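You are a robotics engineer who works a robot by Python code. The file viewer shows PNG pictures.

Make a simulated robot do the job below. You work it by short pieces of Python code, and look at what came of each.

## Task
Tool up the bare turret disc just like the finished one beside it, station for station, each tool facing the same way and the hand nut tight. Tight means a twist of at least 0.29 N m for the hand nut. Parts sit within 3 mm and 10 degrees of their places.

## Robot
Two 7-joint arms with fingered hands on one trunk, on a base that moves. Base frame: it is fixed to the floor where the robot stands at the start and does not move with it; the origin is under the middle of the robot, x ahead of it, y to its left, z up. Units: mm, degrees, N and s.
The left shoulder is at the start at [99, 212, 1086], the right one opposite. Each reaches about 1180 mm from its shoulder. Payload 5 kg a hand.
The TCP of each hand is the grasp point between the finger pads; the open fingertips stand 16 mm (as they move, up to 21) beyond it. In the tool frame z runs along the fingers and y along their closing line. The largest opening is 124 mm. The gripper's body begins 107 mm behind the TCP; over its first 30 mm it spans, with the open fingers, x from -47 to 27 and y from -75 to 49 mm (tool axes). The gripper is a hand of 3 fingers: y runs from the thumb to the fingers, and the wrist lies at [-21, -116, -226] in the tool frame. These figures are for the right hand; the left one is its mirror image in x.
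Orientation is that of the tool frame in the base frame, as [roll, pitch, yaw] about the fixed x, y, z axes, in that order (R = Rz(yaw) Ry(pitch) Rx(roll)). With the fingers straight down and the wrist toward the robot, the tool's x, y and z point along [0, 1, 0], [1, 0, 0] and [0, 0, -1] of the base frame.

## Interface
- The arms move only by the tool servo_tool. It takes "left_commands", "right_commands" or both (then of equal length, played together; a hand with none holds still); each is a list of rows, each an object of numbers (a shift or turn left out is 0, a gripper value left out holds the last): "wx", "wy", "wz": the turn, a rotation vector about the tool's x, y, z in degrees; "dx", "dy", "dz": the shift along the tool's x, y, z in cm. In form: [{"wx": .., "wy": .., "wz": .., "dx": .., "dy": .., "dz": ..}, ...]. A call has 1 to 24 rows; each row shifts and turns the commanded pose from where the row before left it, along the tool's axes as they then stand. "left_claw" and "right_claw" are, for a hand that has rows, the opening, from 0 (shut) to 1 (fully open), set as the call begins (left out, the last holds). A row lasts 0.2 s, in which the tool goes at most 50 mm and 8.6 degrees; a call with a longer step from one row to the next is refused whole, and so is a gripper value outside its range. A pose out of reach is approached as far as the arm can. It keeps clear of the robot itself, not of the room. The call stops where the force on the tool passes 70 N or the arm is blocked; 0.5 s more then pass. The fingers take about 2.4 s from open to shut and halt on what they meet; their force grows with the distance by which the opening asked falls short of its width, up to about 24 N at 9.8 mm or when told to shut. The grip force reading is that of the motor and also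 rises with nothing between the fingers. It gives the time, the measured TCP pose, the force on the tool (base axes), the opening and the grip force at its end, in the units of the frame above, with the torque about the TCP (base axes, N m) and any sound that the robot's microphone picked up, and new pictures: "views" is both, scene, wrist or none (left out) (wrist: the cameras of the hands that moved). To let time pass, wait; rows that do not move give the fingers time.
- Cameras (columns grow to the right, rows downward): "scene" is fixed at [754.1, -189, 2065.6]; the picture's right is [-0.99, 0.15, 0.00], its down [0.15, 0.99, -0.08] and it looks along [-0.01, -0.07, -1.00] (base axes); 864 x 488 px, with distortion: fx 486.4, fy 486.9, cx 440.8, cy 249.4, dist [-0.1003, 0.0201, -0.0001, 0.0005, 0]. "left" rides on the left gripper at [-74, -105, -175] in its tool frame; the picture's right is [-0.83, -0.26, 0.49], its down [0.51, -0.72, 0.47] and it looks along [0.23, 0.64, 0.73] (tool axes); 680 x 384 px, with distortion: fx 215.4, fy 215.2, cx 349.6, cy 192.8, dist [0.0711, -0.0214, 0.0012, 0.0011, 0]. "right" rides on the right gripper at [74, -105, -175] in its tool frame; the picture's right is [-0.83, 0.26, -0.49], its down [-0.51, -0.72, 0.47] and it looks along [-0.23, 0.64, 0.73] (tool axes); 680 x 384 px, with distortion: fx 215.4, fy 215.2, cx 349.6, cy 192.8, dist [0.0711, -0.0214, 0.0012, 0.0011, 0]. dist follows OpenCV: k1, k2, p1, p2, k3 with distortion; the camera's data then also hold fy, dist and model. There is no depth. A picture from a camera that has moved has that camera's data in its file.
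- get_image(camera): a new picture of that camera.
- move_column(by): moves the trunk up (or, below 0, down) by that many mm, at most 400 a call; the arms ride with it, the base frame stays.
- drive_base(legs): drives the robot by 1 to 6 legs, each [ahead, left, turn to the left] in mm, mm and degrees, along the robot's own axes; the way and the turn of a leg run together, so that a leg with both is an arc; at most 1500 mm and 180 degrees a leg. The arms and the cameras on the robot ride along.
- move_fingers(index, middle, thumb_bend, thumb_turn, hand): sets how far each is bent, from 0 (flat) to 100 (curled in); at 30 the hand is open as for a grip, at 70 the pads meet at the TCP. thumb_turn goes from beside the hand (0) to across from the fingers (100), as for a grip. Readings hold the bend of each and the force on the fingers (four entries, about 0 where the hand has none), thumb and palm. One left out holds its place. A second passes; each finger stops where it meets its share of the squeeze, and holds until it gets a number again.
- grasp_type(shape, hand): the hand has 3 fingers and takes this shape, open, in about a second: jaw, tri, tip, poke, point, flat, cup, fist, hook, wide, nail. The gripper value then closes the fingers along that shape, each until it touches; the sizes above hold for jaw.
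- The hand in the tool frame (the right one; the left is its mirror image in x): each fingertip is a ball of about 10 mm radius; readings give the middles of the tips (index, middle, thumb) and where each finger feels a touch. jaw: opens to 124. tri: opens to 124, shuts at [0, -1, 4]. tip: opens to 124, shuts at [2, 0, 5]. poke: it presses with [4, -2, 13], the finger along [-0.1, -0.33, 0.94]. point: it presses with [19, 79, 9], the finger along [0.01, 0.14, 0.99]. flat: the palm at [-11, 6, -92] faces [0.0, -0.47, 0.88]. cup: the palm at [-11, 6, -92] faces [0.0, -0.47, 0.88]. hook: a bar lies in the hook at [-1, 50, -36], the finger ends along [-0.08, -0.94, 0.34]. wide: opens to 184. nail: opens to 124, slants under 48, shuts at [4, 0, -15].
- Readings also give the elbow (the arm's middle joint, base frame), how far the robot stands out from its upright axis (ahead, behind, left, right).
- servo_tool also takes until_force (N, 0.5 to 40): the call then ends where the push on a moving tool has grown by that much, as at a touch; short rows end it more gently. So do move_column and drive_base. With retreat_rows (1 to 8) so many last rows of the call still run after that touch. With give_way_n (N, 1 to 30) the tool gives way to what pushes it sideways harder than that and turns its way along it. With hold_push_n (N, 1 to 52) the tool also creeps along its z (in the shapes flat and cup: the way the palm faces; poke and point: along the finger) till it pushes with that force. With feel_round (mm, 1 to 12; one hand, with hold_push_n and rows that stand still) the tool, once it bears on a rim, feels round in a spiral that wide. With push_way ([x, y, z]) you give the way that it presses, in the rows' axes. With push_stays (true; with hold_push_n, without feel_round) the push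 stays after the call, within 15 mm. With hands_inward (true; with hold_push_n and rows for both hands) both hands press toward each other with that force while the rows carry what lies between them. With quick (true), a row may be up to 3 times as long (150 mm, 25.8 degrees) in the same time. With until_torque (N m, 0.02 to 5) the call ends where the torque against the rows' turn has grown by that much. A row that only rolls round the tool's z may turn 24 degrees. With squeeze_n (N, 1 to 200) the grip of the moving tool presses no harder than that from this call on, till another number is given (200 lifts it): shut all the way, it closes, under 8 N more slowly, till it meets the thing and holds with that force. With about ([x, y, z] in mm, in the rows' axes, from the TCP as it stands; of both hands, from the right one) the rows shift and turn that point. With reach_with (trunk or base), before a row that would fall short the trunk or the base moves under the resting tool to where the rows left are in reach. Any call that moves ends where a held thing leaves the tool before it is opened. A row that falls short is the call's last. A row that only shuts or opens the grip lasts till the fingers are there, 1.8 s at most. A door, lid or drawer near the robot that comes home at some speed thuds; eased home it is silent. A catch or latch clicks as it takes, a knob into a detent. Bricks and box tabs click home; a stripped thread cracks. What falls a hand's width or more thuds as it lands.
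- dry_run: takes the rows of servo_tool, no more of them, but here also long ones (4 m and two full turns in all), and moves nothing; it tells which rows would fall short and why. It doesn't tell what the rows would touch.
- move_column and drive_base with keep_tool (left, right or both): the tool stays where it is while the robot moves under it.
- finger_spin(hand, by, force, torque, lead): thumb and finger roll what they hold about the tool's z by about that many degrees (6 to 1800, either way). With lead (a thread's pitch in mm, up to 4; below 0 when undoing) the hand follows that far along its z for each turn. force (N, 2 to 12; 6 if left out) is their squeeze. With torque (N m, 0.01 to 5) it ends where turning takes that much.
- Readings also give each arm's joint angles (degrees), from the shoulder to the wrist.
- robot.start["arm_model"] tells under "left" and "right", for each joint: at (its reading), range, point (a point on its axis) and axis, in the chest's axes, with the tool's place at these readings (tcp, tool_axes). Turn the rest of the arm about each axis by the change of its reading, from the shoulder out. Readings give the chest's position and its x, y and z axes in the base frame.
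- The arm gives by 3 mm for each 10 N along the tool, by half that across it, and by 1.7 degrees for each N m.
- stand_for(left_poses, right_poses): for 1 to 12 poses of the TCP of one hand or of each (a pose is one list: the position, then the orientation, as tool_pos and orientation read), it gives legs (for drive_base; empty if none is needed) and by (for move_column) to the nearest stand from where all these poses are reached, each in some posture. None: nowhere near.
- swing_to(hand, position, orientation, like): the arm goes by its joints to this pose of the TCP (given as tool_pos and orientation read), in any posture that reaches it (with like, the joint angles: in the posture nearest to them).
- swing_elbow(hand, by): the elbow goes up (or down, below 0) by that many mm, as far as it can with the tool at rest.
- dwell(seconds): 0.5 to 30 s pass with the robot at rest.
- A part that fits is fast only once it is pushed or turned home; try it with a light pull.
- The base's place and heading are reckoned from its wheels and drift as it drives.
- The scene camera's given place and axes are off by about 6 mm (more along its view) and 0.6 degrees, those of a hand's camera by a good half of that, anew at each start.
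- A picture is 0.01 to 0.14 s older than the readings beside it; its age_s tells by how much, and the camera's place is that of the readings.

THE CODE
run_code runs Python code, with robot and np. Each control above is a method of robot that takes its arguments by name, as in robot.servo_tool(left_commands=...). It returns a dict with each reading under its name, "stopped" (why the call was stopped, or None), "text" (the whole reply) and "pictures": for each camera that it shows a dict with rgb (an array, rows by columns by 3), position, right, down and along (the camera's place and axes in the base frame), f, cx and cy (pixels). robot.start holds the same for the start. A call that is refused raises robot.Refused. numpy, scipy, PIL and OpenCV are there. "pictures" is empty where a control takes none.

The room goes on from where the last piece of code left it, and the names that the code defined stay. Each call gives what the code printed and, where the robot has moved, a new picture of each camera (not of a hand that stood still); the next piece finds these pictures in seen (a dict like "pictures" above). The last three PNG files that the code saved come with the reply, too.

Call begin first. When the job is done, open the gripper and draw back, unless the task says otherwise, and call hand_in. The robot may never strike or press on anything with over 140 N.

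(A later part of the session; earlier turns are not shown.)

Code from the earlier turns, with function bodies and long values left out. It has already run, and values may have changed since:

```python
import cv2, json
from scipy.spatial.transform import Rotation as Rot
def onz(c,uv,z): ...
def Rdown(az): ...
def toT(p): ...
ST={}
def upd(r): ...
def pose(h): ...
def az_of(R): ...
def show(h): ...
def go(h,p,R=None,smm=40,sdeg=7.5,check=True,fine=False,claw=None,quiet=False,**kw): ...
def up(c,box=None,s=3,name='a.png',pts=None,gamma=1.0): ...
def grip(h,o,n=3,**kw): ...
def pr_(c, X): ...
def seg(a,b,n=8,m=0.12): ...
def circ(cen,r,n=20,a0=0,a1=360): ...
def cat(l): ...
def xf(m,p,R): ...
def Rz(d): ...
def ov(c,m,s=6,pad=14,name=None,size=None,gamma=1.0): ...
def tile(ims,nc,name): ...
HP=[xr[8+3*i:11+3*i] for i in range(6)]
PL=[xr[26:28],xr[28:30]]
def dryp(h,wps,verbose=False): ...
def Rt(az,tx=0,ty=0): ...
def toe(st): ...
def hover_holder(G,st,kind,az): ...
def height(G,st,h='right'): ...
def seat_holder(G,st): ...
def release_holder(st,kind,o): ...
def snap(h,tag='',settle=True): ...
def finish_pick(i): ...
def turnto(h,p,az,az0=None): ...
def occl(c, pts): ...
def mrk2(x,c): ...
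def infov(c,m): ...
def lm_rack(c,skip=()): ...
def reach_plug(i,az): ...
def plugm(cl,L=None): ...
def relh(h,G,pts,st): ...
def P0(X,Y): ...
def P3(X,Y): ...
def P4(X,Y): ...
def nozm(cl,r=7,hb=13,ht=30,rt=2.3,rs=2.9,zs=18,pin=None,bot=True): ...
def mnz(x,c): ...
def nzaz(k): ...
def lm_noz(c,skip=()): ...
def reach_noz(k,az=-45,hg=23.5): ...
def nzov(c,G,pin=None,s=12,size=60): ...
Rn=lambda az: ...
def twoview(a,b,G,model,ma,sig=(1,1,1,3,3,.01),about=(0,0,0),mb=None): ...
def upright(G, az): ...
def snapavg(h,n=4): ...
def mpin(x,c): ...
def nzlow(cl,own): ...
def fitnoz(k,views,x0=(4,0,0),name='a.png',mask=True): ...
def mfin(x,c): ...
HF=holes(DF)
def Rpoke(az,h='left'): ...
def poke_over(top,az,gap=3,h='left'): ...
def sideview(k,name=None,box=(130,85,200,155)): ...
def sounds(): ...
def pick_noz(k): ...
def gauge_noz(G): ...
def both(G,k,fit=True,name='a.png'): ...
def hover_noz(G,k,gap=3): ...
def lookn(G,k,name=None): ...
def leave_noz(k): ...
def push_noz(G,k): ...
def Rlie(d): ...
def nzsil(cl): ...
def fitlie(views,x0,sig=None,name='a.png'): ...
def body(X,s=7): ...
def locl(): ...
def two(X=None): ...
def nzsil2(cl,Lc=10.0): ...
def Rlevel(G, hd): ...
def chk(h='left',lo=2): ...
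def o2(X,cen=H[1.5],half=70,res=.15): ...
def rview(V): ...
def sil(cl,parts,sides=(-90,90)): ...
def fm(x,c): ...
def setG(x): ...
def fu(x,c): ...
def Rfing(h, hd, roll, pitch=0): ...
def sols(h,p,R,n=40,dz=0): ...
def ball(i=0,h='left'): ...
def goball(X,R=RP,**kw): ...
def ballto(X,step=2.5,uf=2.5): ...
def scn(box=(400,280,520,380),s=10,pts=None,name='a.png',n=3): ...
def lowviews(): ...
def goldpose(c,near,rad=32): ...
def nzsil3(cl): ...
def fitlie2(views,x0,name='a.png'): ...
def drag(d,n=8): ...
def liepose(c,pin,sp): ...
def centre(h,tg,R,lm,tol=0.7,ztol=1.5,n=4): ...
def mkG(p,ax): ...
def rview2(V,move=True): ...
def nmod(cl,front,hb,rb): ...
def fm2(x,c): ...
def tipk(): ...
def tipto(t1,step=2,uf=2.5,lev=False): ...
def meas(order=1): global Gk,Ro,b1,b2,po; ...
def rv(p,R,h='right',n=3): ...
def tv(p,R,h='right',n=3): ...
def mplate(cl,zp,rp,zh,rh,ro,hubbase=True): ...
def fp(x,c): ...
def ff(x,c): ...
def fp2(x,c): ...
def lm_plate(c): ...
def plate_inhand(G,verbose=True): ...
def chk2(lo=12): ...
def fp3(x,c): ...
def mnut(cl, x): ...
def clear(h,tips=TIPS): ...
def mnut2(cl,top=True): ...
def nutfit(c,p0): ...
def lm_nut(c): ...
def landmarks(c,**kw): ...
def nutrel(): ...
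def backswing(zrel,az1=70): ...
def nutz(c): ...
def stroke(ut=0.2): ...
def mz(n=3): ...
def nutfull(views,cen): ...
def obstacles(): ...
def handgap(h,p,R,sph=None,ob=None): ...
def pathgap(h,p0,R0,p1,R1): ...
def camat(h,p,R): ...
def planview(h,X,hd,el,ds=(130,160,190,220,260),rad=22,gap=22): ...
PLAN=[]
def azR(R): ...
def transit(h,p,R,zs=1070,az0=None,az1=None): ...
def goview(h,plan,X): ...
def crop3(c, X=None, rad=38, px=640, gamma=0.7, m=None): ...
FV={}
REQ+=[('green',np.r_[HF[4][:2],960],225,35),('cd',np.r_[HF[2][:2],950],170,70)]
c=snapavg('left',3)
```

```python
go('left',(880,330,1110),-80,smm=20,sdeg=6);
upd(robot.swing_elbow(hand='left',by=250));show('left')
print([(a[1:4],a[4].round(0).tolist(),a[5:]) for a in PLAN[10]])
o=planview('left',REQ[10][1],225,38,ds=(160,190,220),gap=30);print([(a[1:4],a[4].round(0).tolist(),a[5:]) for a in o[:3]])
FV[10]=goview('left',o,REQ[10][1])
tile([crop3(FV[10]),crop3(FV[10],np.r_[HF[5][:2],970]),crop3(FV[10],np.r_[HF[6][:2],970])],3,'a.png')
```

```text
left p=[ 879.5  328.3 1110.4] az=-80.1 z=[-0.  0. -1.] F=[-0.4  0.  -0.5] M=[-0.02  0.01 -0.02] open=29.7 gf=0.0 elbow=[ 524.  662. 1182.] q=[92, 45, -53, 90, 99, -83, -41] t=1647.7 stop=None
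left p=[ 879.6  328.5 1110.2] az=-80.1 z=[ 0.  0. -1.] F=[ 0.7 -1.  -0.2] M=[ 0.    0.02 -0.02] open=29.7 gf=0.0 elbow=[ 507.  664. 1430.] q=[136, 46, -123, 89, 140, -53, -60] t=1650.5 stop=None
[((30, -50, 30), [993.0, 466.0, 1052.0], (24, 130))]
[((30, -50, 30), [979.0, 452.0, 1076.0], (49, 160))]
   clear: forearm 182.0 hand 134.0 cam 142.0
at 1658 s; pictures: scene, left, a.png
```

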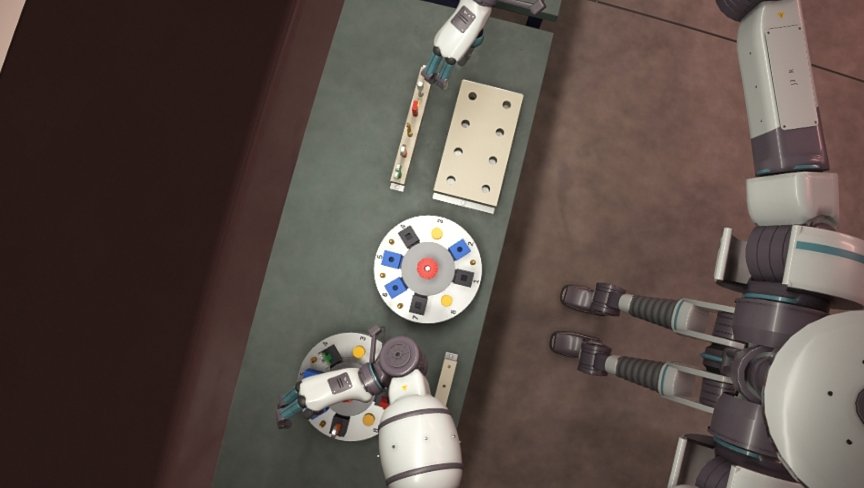

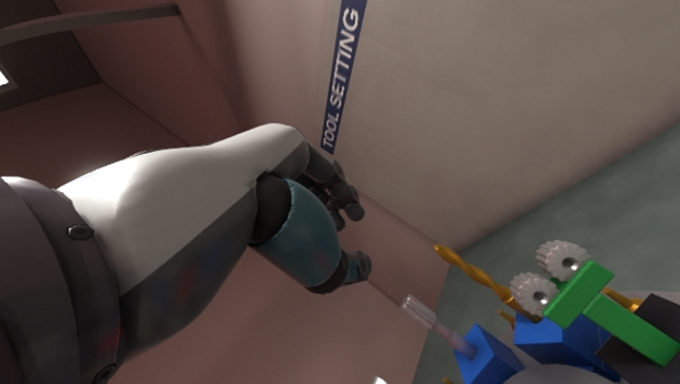

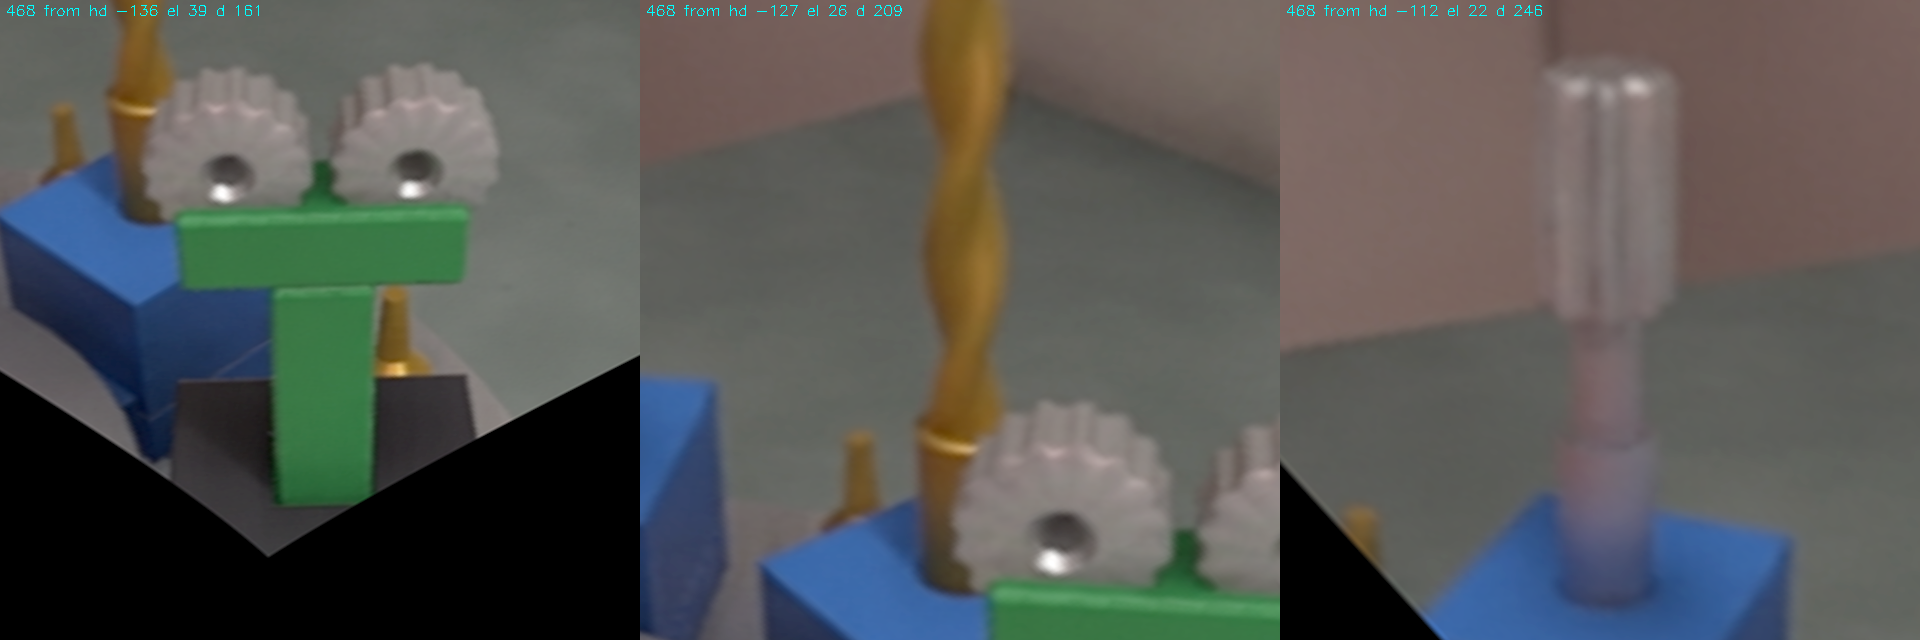

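```python
import inspect, time
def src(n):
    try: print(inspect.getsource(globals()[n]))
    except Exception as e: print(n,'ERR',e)
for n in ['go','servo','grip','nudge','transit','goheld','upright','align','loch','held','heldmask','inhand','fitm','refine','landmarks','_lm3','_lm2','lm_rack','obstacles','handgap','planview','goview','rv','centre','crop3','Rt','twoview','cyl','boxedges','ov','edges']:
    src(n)
```

```text
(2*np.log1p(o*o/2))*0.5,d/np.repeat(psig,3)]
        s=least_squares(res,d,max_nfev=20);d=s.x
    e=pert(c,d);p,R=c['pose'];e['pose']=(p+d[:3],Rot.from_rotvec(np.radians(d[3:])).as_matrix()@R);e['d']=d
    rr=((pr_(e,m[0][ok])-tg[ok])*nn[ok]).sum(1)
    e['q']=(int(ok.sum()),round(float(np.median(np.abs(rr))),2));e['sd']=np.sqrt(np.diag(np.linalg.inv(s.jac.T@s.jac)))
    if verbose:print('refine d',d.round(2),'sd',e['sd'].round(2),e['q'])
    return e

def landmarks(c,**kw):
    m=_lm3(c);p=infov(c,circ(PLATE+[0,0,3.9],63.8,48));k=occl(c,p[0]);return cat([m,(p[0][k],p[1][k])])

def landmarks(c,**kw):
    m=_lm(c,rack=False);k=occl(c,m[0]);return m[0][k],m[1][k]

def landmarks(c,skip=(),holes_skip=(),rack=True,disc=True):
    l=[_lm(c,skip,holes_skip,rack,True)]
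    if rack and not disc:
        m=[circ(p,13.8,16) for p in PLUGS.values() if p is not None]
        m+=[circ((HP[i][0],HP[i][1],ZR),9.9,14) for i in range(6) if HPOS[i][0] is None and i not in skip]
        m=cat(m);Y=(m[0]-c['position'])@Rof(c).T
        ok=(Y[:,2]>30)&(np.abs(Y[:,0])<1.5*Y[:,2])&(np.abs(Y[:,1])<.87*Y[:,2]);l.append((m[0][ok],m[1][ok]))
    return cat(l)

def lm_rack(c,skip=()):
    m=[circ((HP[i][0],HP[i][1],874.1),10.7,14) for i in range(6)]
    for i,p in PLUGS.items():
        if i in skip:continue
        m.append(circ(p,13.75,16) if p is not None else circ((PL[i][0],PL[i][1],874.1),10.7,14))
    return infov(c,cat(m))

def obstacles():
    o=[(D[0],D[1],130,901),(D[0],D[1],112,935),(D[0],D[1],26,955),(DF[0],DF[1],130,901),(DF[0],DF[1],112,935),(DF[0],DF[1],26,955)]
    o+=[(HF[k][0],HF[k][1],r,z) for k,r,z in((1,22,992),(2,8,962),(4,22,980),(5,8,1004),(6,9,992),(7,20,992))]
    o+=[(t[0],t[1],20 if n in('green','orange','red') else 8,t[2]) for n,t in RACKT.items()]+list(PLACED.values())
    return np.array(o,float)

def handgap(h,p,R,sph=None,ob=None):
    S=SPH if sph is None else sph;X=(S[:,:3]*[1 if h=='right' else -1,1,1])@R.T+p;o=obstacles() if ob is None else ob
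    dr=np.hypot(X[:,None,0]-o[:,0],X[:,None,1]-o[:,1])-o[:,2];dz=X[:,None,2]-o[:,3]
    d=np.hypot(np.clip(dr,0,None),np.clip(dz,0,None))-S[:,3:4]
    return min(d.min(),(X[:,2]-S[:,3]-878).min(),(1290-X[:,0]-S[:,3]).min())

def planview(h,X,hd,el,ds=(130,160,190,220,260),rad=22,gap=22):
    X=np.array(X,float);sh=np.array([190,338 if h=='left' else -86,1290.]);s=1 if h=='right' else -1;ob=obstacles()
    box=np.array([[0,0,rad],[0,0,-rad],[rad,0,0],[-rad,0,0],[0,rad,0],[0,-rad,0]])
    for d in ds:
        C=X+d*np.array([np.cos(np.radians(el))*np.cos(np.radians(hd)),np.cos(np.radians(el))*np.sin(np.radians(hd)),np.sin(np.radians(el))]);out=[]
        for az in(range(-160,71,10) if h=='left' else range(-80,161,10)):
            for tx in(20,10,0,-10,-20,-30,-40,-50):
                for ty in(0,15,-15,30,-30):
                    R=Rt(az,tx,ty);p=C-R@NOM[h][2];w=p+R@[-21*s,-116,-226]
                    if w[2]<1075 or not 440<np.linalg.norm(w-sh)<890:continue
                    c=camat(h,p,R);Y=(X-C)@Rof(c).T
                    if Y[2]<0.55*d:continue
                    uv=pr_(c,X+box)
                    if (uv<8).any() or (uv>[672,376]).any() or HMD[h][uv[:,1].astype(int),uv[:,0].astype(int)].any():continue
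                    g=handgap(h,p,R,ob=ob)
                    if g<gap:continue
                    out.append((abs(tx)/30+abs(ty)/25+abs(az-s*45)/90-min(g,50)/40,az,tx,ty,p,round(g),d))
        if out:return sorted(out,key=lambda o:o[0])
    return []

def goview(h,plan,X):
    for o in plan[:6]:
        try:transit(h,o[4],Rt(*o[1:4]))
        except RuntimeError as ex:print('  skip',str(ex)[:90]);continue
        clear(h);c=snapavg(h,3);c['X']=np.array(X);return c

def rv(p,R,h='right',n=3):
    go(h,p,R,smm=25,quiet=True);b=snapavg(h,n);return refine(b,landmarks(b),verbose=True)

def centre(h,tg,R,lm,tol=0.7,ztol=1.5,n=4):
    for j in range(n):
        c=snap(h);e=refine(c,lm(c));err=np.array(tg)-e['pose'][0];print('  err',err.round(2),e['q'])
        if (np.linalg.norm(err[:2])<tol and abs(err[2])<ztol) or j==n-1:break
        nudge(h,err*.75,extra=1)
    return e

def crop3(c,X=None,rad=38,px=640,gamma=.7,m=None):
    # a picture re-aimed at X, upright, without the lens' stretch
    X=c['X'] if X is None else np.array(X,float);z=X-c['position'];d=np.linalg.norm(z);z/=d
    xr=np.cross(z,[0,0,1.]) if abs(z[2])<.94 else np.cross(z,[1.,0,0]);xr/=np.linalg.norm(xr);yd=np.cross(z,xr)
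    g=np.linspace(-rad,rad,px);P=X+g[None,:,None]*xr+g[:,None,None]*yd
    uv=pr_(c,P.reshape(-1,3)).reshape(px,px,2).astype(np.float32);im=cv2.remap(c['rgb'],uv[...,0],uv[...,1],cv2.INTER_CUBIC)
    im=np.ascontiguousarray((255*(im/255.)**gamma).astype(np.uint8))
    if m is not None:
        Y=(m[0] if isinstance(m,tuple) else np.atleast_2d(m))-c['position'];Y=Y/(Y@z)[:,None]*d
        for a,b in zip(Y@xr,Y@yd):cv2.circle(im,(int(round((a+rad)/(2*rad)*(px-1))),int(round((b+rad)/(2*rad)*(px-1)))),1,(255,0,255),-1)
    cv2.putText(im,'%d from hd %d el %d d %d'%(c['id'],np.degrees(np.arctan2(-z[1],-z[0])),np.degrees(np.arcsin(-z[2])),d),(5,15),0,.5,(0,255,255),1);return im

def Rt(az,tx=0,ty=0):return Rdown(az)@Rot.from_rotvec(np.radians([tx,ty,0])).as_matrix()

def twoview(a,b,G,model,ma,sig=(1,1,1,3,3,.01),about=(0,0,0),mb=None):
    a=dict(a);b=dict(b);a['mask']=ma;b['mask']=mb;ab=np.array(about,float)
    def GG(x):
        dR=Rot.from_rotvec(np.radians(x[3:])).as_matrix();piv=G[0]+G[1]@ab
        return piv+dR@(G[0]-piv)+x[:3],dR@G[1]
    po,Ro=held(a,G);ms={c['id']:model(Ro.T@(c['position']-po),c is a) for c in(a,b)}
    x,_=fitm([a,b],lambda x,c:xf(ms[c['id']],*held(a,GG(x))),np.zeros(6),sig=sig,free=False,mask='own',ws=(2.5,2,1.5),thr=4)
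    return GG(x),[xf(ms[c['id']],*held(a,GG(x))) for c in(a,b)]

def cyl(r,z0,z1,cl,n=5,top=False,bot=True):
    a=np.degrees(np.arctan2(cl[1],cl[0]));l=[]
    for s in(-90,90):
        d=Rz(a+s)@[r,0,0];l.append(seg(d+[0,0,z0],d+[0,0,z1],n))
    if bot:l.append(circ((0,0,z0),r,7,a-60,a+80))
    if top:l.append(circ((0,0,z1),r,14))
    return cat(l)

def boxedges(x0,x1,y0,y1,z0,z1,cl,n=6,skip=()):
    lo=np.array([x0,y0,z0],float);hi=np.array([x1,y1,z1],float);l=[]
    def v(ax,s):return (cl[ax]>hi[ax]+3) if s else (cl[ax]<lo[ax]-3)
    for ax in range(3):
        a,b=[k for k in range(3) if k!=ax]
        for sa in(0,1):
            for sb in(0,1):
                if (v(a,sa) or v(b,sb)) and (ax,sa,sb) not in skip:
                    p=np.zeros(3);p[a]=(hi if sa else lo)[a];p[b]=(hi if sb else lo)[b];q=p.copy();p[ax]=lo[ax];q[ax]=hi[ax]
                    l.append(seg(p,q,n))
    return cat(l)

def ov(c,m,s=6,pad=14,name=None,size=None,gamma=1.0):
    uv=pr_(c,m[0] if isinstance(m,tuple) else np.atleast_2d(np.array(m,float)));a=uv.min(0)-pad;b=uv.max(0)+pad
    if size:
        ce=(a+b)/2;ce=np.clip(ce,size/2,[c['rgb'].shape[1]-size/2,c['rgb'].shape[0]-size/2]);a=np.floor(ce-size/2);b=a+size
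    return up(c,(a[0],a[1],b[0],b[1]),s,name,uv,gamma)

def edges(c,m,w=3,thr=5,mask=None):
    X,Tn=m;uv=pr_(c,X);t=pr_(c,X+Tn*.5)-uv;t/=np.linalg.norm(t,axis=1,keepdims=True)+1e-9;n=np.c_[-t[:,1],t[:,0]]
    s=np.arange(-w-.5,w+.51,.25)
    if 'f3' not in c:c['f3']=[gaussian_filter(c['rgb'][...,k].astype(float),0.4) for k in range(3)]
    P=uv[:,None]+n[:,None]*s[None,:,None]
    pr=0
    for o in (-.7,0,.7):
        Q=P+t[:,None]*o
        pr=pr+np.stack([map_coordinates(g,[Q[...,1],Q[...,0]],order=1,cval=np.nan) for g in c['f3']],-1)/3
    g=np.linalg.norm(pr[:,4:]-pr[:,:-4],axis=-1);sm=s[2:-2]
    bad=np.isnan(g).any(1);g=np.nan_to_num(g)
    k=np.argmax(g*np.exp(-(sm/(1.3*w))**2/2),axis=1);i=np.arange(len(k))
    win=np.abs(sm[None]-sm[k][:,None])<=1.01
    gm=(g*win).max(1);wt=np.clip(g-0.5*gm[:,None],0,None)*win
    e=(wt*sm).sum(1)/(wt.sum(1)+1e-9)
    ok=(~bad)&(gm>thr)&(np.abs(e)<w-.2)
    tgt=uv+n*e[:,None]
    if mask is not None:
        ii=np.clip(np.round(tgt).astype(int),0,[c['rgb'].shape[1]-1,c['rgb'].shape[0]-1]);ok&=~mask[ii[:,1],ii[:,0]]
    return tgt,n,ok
at 1658 s; pictures: none, as the robot has not moved
```

```python
tile([crop3(FV[k],px=480) for k in [2,1,10,8,9,5,4,3,7,6]],4,'a.png')
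c=snap('right');up(c,None,2,'b.png')
```

```text
at 1659 s; pictures: scene, a.png, b.png
```

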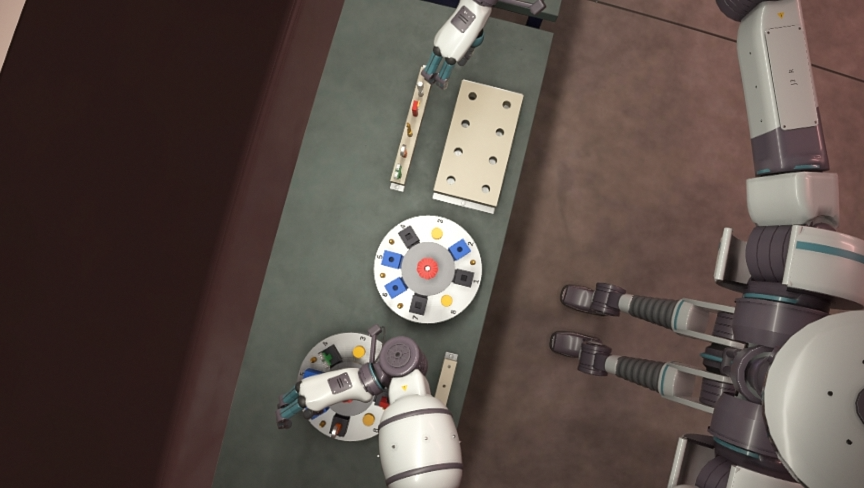

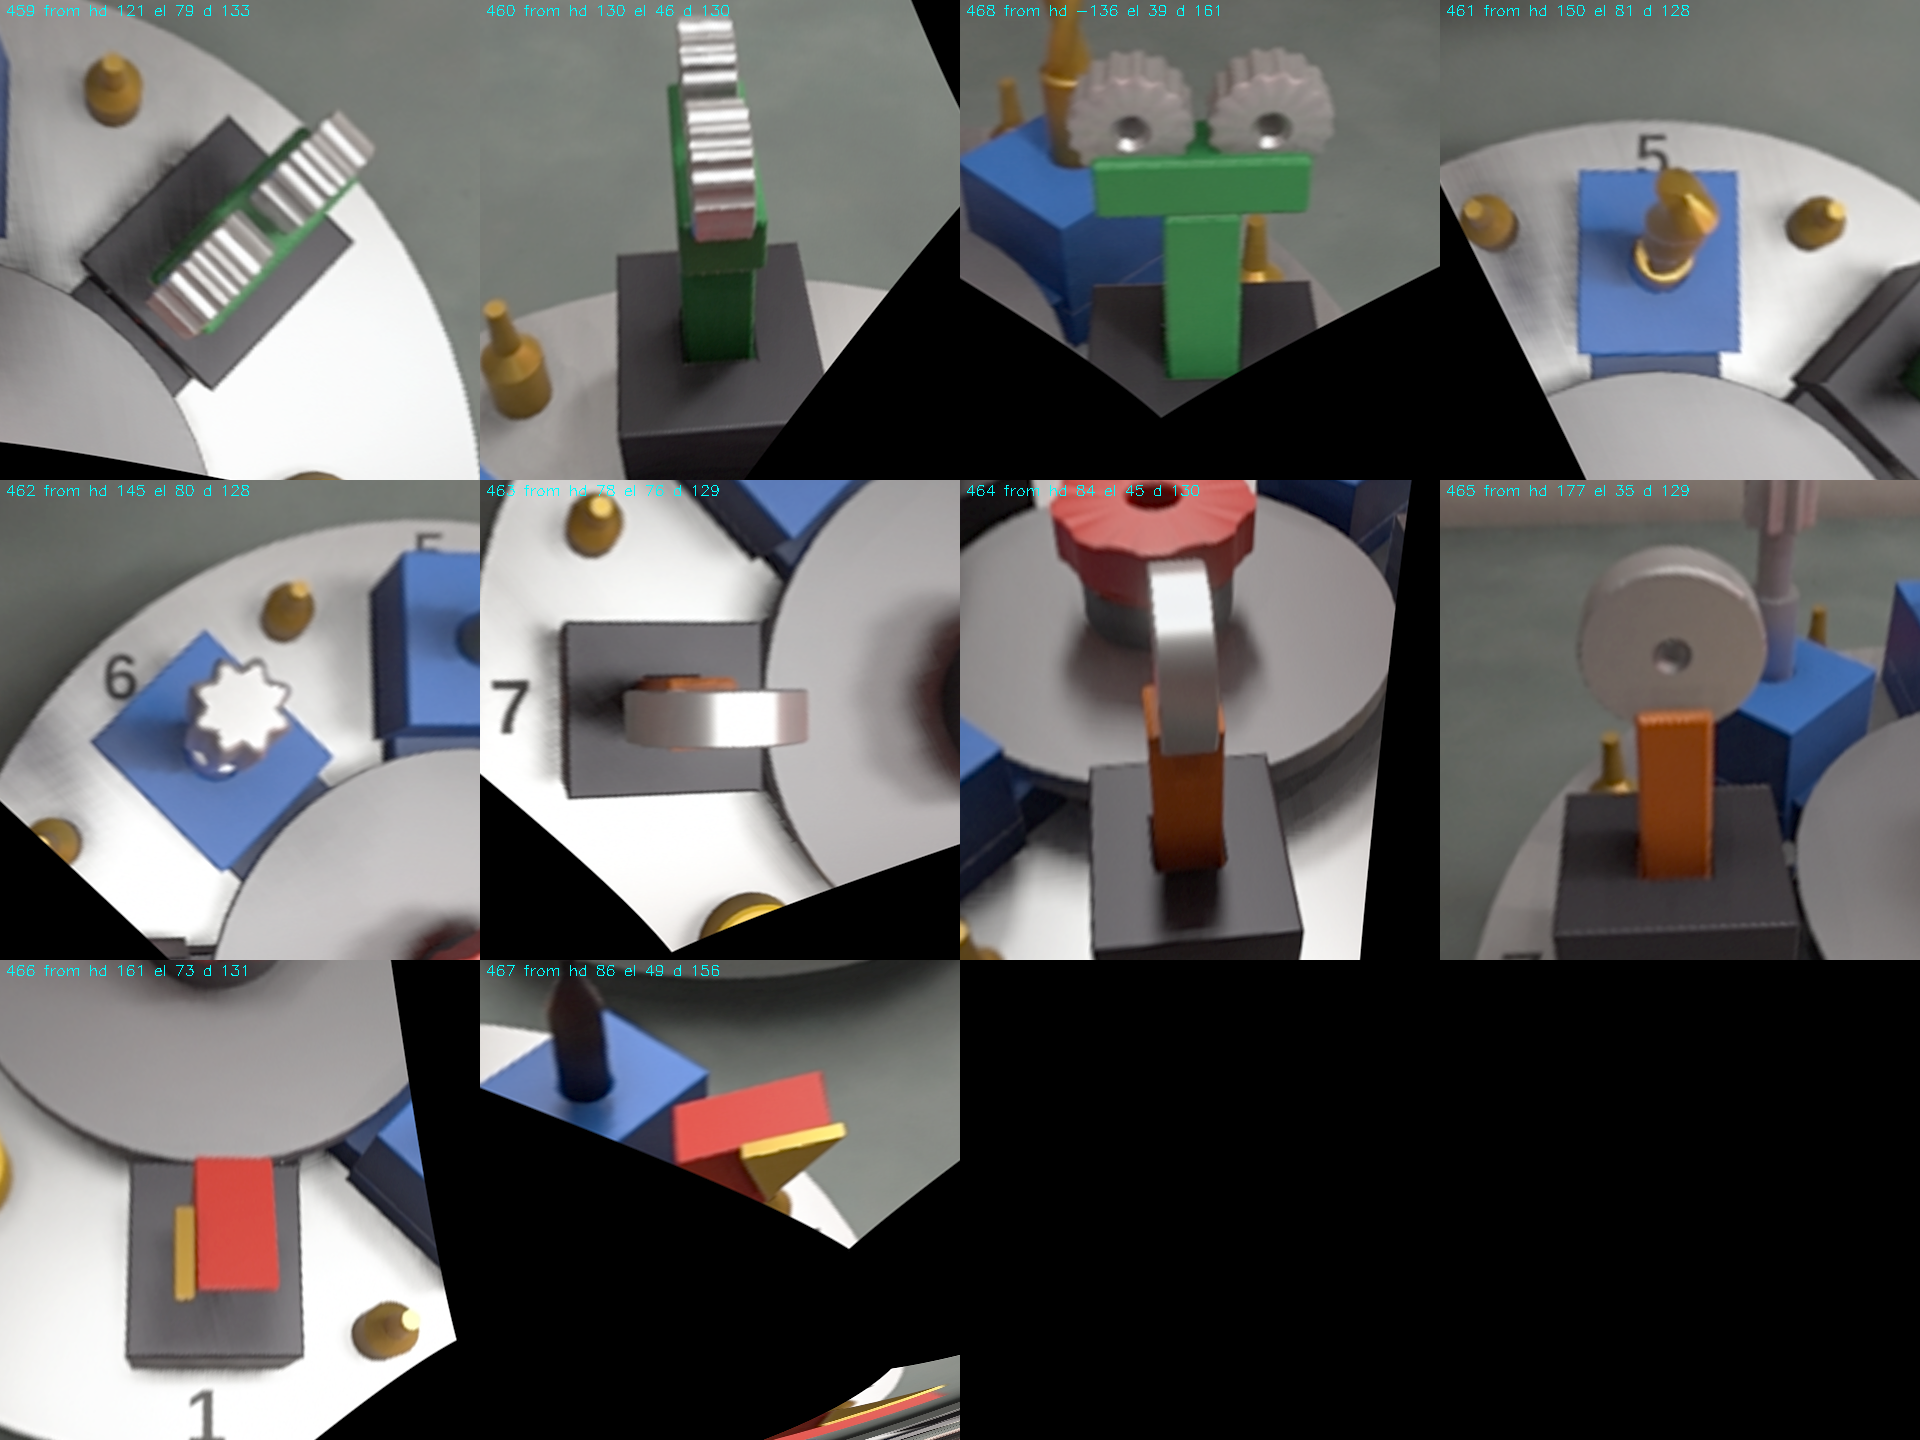

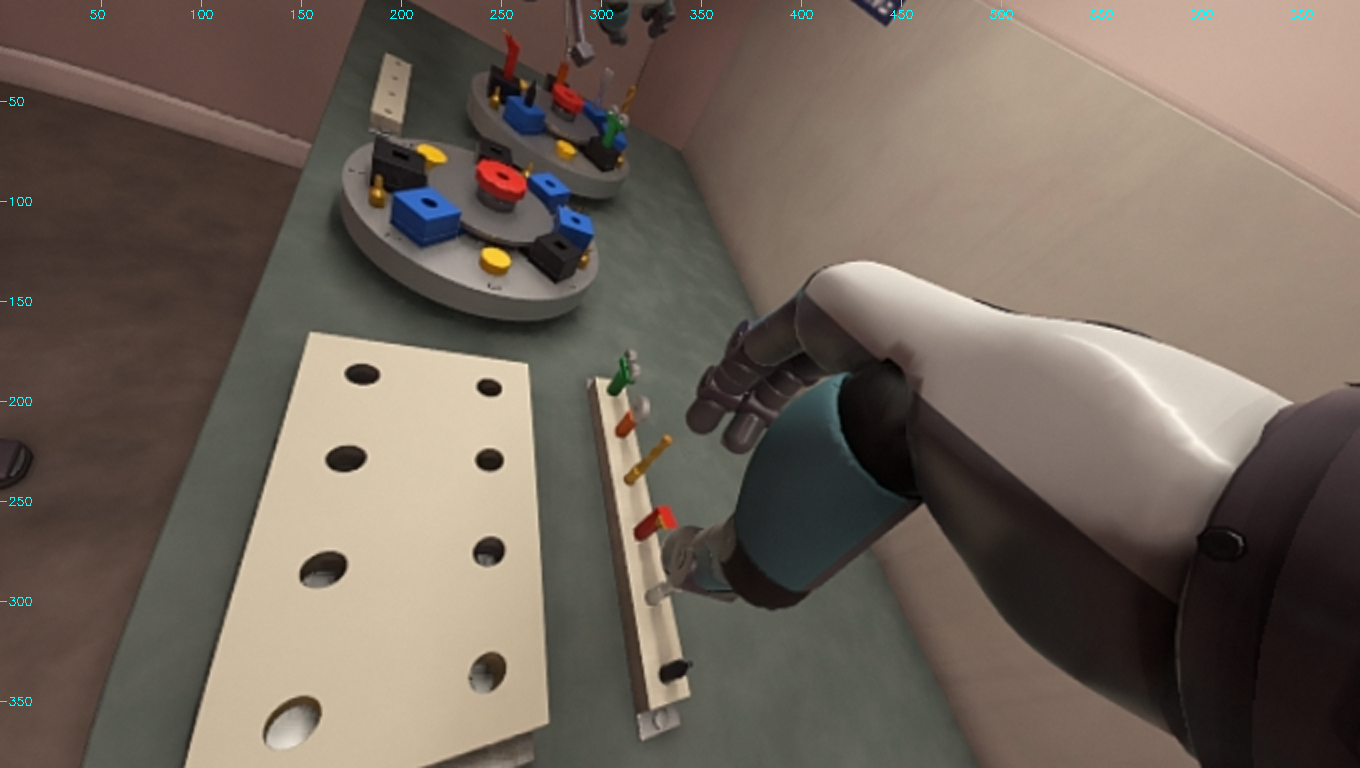

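```python
TV={}
for key,X,hd,el in [('g1',(932,-147,895),180,35),('d1',(935,-258,900),180,35),('r1',(939,-368,890),180,35)]:
    pl=planview('right',X,hd,el,ds=(150,180,210,240,270),rad=55,gap=22)
    print(key,[(o[1:4],o[4].round(0),o[5:]) for o in pl[:3]])
```

```text
g1 [((-10, -30, -30), array([ 900., -307.,  971.]), (39, 210)), ((30, -40, -30), array([ 976., -168., 1001.]), (31, 210)), ((0, -30, -30), array([ 926., -280.,  971.]), (28, 210))]
d1 [((-20, -30, -30), array([ 898., -440.,  959.]), (51, 180)), ((-10, -30, -30), array([ 928., -418.,  959.]), (40, 180)), ((0, -30, -30), array([ 953., -391.,  959.]), (28, 180))]
r1 [((20, -30, -30), array([ 968., -437.,  966.]), (53, 210)), ((20, -20, -30), array([ 956., -448.,  939.]), (34, 210)), ((10, -30, -30), array([ 953., -470.,  966.]), (58, 210))]
at 1659 s; pictures: none, as the robot has not moved
```

```python
h='right'
def lm_r(c):
    m=[circ((HP[i][0],HP[i][1],874.1),10.7,14) for i in range(6)]
    m+=[circ((PL[i][0],PL[i][1],874.1),10.7,14) for i in PL] if isinstance(PL,dict) else [circ((p[0],p[1],874.1),10.7,14) for p in PL]
    return infov(c,cat(m))
print(HP,PL)
for key,X,hd,el in [('r1',(939,-368,890),180,42),('d1',(935,-258,900),180,42),('g1',(932,-147,895),180,42)]:
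    pl=planview('right',X,hd,el,ds=(170,200,230,260),rad=50,gap=35)
    print(key,[(o[1:4],o[4].round(0),o[5:]) for o in pl[:2]])
    TV[key]=goview(h,pl,X);show(h)
tile([crop3(TV[k],rad=62,px=660) for k in ['g1','d1','r1']],3,'a.png')
```

```text
[array([ 714.81, -141.34,    0.2 ]), array([ 805.33, -140.56,    0.72]), array([ 715.52, -216.48,    0.25]), array([ 806.04, -215.72,    0.45]), array([ 715.89, -291.78,    0.92]), array([ 806.75, -290.97,    0.63])] [array([ 717.29, -367.5 ]), array([ 808.03, -366.28])]
r1 [((30, -30, -30), array([1023., -401.,  960.]), (46, 170)), ((20, -30, -30), array([1014., -437.,  960.]), (51, 170))]
   clear: forearm 812.0 hand 742.0 cam 732.0
right p=[1023.7 -400.2  958.3] az=38.9 z=[ 0.65 -0.17 -0.74] F=[ 0.   0.4 -0.1] M=[ 0.01 -0.03  0.02] open=50.2 gf=0.0 elbow=[ 401. -519. 1242.] q=[102, 70, -102, 83, -48, -5, 108] t=1662.0 stop=None
d1 [((20, -40, -30), array([1017., -316.,  999.]), (39, 170)), ((10, -40, -30), array([1004., -352.,  999.]), (37, 170))]
   clear: forearm 715.0 hand 655.0 cam 627.0
right p=[1017.4 -318.2  999. ] az=32.2 z=[ 0.73 -0.23 -0.64] F=[ 0.1  0.2 -1.1] M=[-0.01 -0.01  0.  ] open=50.2 gf=0.1 elbow=[ 416. -513. 1263.] q=[109, 68, -110, 97, -31, -30, 96] t=1664.4 stop=None
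g1 [((0, -30, -30), array([ 949., -280.,  985.]), (37, 200)), ((10, -40, -30), array([ 979., -241., 1014.]), (35, 200))]
   clear: forearm 610.0 hand 589.0 cam 527.0
right p=[ 947.3 -277.9  985.5] az=8.6 z=[ 0.48 -0.48 -0.74] F=[-1.  -0.1  0.7] M=[-0.02  0.01 -0.01] open=50.2 gf=0.1 elbow=[ 449. -492. 1282.] q=[114, 63, -116, 110, 1, -64, 77] t=1666.3 stop=None
at 1666 s; pictures: scene, right, a.png
```

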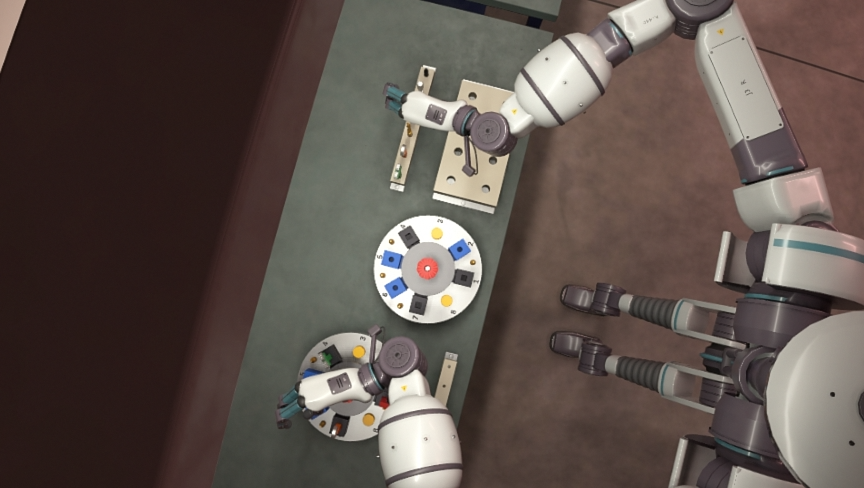

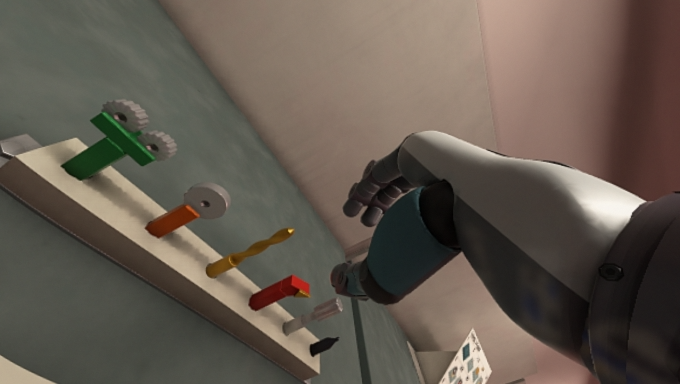

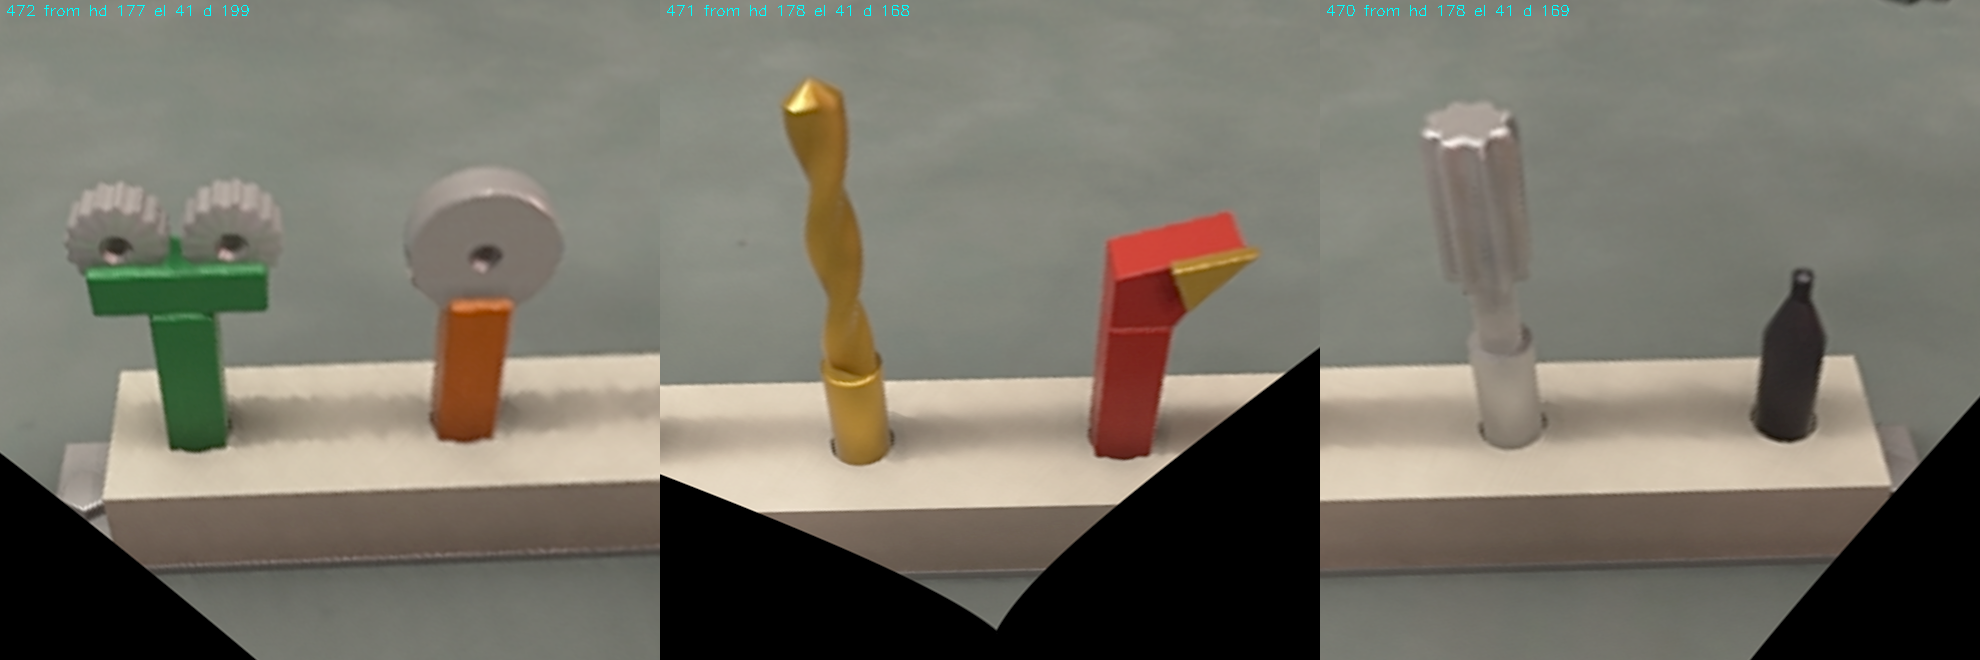

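```python
for key,p,R in [('a',(930,-170,1000),Rdown(0)),('b',(930,-290,1000),Rdown(0)),('c',(930,-400,985),Rdown(0)),('d',(975,-380,1000),Rt(90,-10)),('e',(975,-230,1010),Rt(90,-10)),('f',(975,-110,1010),Rt(90,-10))]:
    transit(h,p,R);TV[key]=snapavg(h,3)
show(h)
tile([up(TV[k],None,1,None) for k in 'abcdef'],2,'a.png')
```

```text
right p=[ 973.2 -110.7 1009.2] az=89.9 z=[ 0.    0.17 -0.98] F=[ 0.2  0.2 -0.7] M=[-0.01  0.02  0.  ] open=50.2 gf=0.2 elbow=[ 569. -385. 1254.] q=[110, 44, -92, 64, 136, -71, -80] t=1683.5 stop=None
at 1684 s; pictures: scene, right, a.png
```

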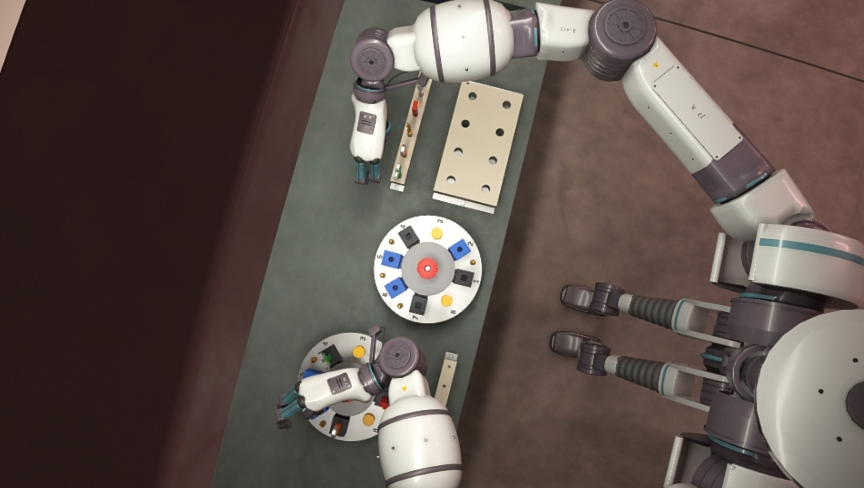

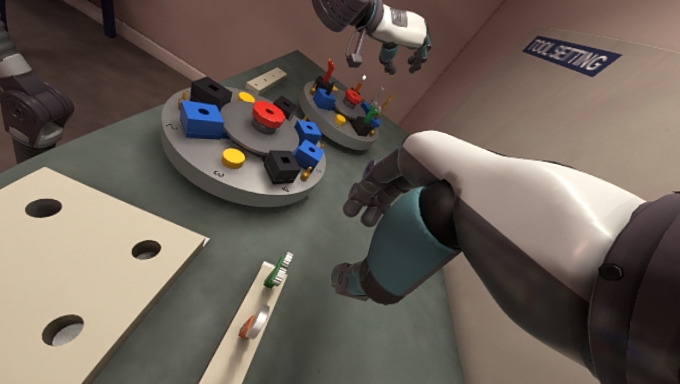

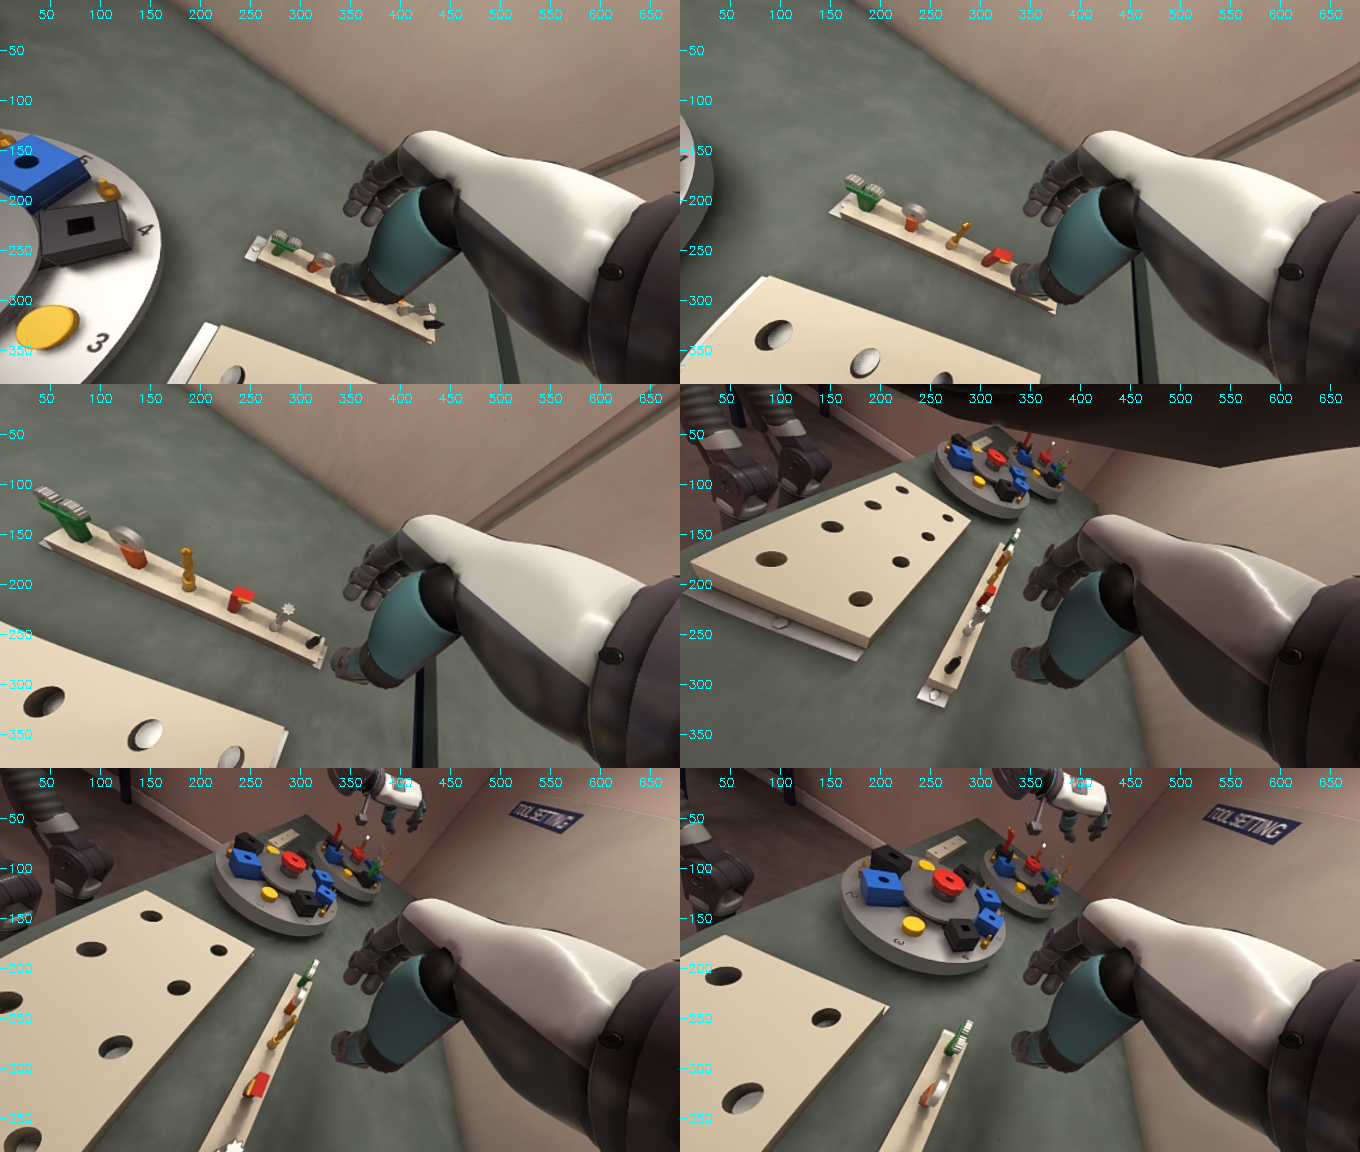

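```python
def uncrop(c,xy,X=None,rad=38,px=640):
    X=c['X'] if X is None else np.array(X,float);z=X-c['position'];d=np.linalg.norm(z);z/=d
    xr=np.cross(z,[0,0,1.]) if abs(z[2])<.94 else np.cross(z,[1.,0,0]);xr/=np.linalg.norm(xr);yd=np.cross(z,xr)
    P_=X+(xy[0]/(px-1)*2-1)*rad*xr+(xy[1]/(px-1)*2-1)*rad*yd
    return pr_(c,P_[None])[0]
for k,xy in (('g1',(121,372)),('g1',(105,498)),('r1',(1855-1320,356)),('r1',(1890-1320,486))):
    print(k,onz(TV[k],uncrop(TV[k],xy,rad=62,px=660),860).round(1))
def mtr(x,c=None):
    L,w=x[3]/2,x[4]/2
    m=cat([seg((-w,-L,0),(-w,L,0),40,.02),seg((w,-L,0),(w,L,0),40,.02),seg((-w,L,0),(w,L,0),8),seg((-w,-L,0),(w,-L,0),8)])
    return xf(m,(x[0],x[1],x[5]),Rz(x[2]))
vs=[TV[k] for k in ['g1','d1','r1','a','b','c','d','e','f']]
x0=[935,-256,1.5,303,26,860]
tile([ov(c,infov(c,mtr(x0)),2,size=380) for c in vs[:6]],2,'a.png')
```

```text
g1 [ 958.5 -100.5  860. ]
g1 [ 921.8 -101.3  860. ]
r1 [ 962.7 -415.9  860. ]
r1 [ 924.8 -415.6  860. ]
at 1684 s; pictures: none, as the robot has not moved
```

```python
x0=[940,-258.5,0.7,315,37,860]
tile([ov(c,infov(c,mtr(x0)),2,size=380) for c in [vs[i] for i in (0,2,4,5,6,8)]],3,'a.png').size if 0 else None
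ims=[up(c,None,1.4,None,pr_(c,infov(c,mtr(x0))[0])) for c in [vs[i] for i in (0,2,4,5,6,8)]]
tile(ims,2,'a.png')
```

```text
at 1684 s; pictures: a.png
```

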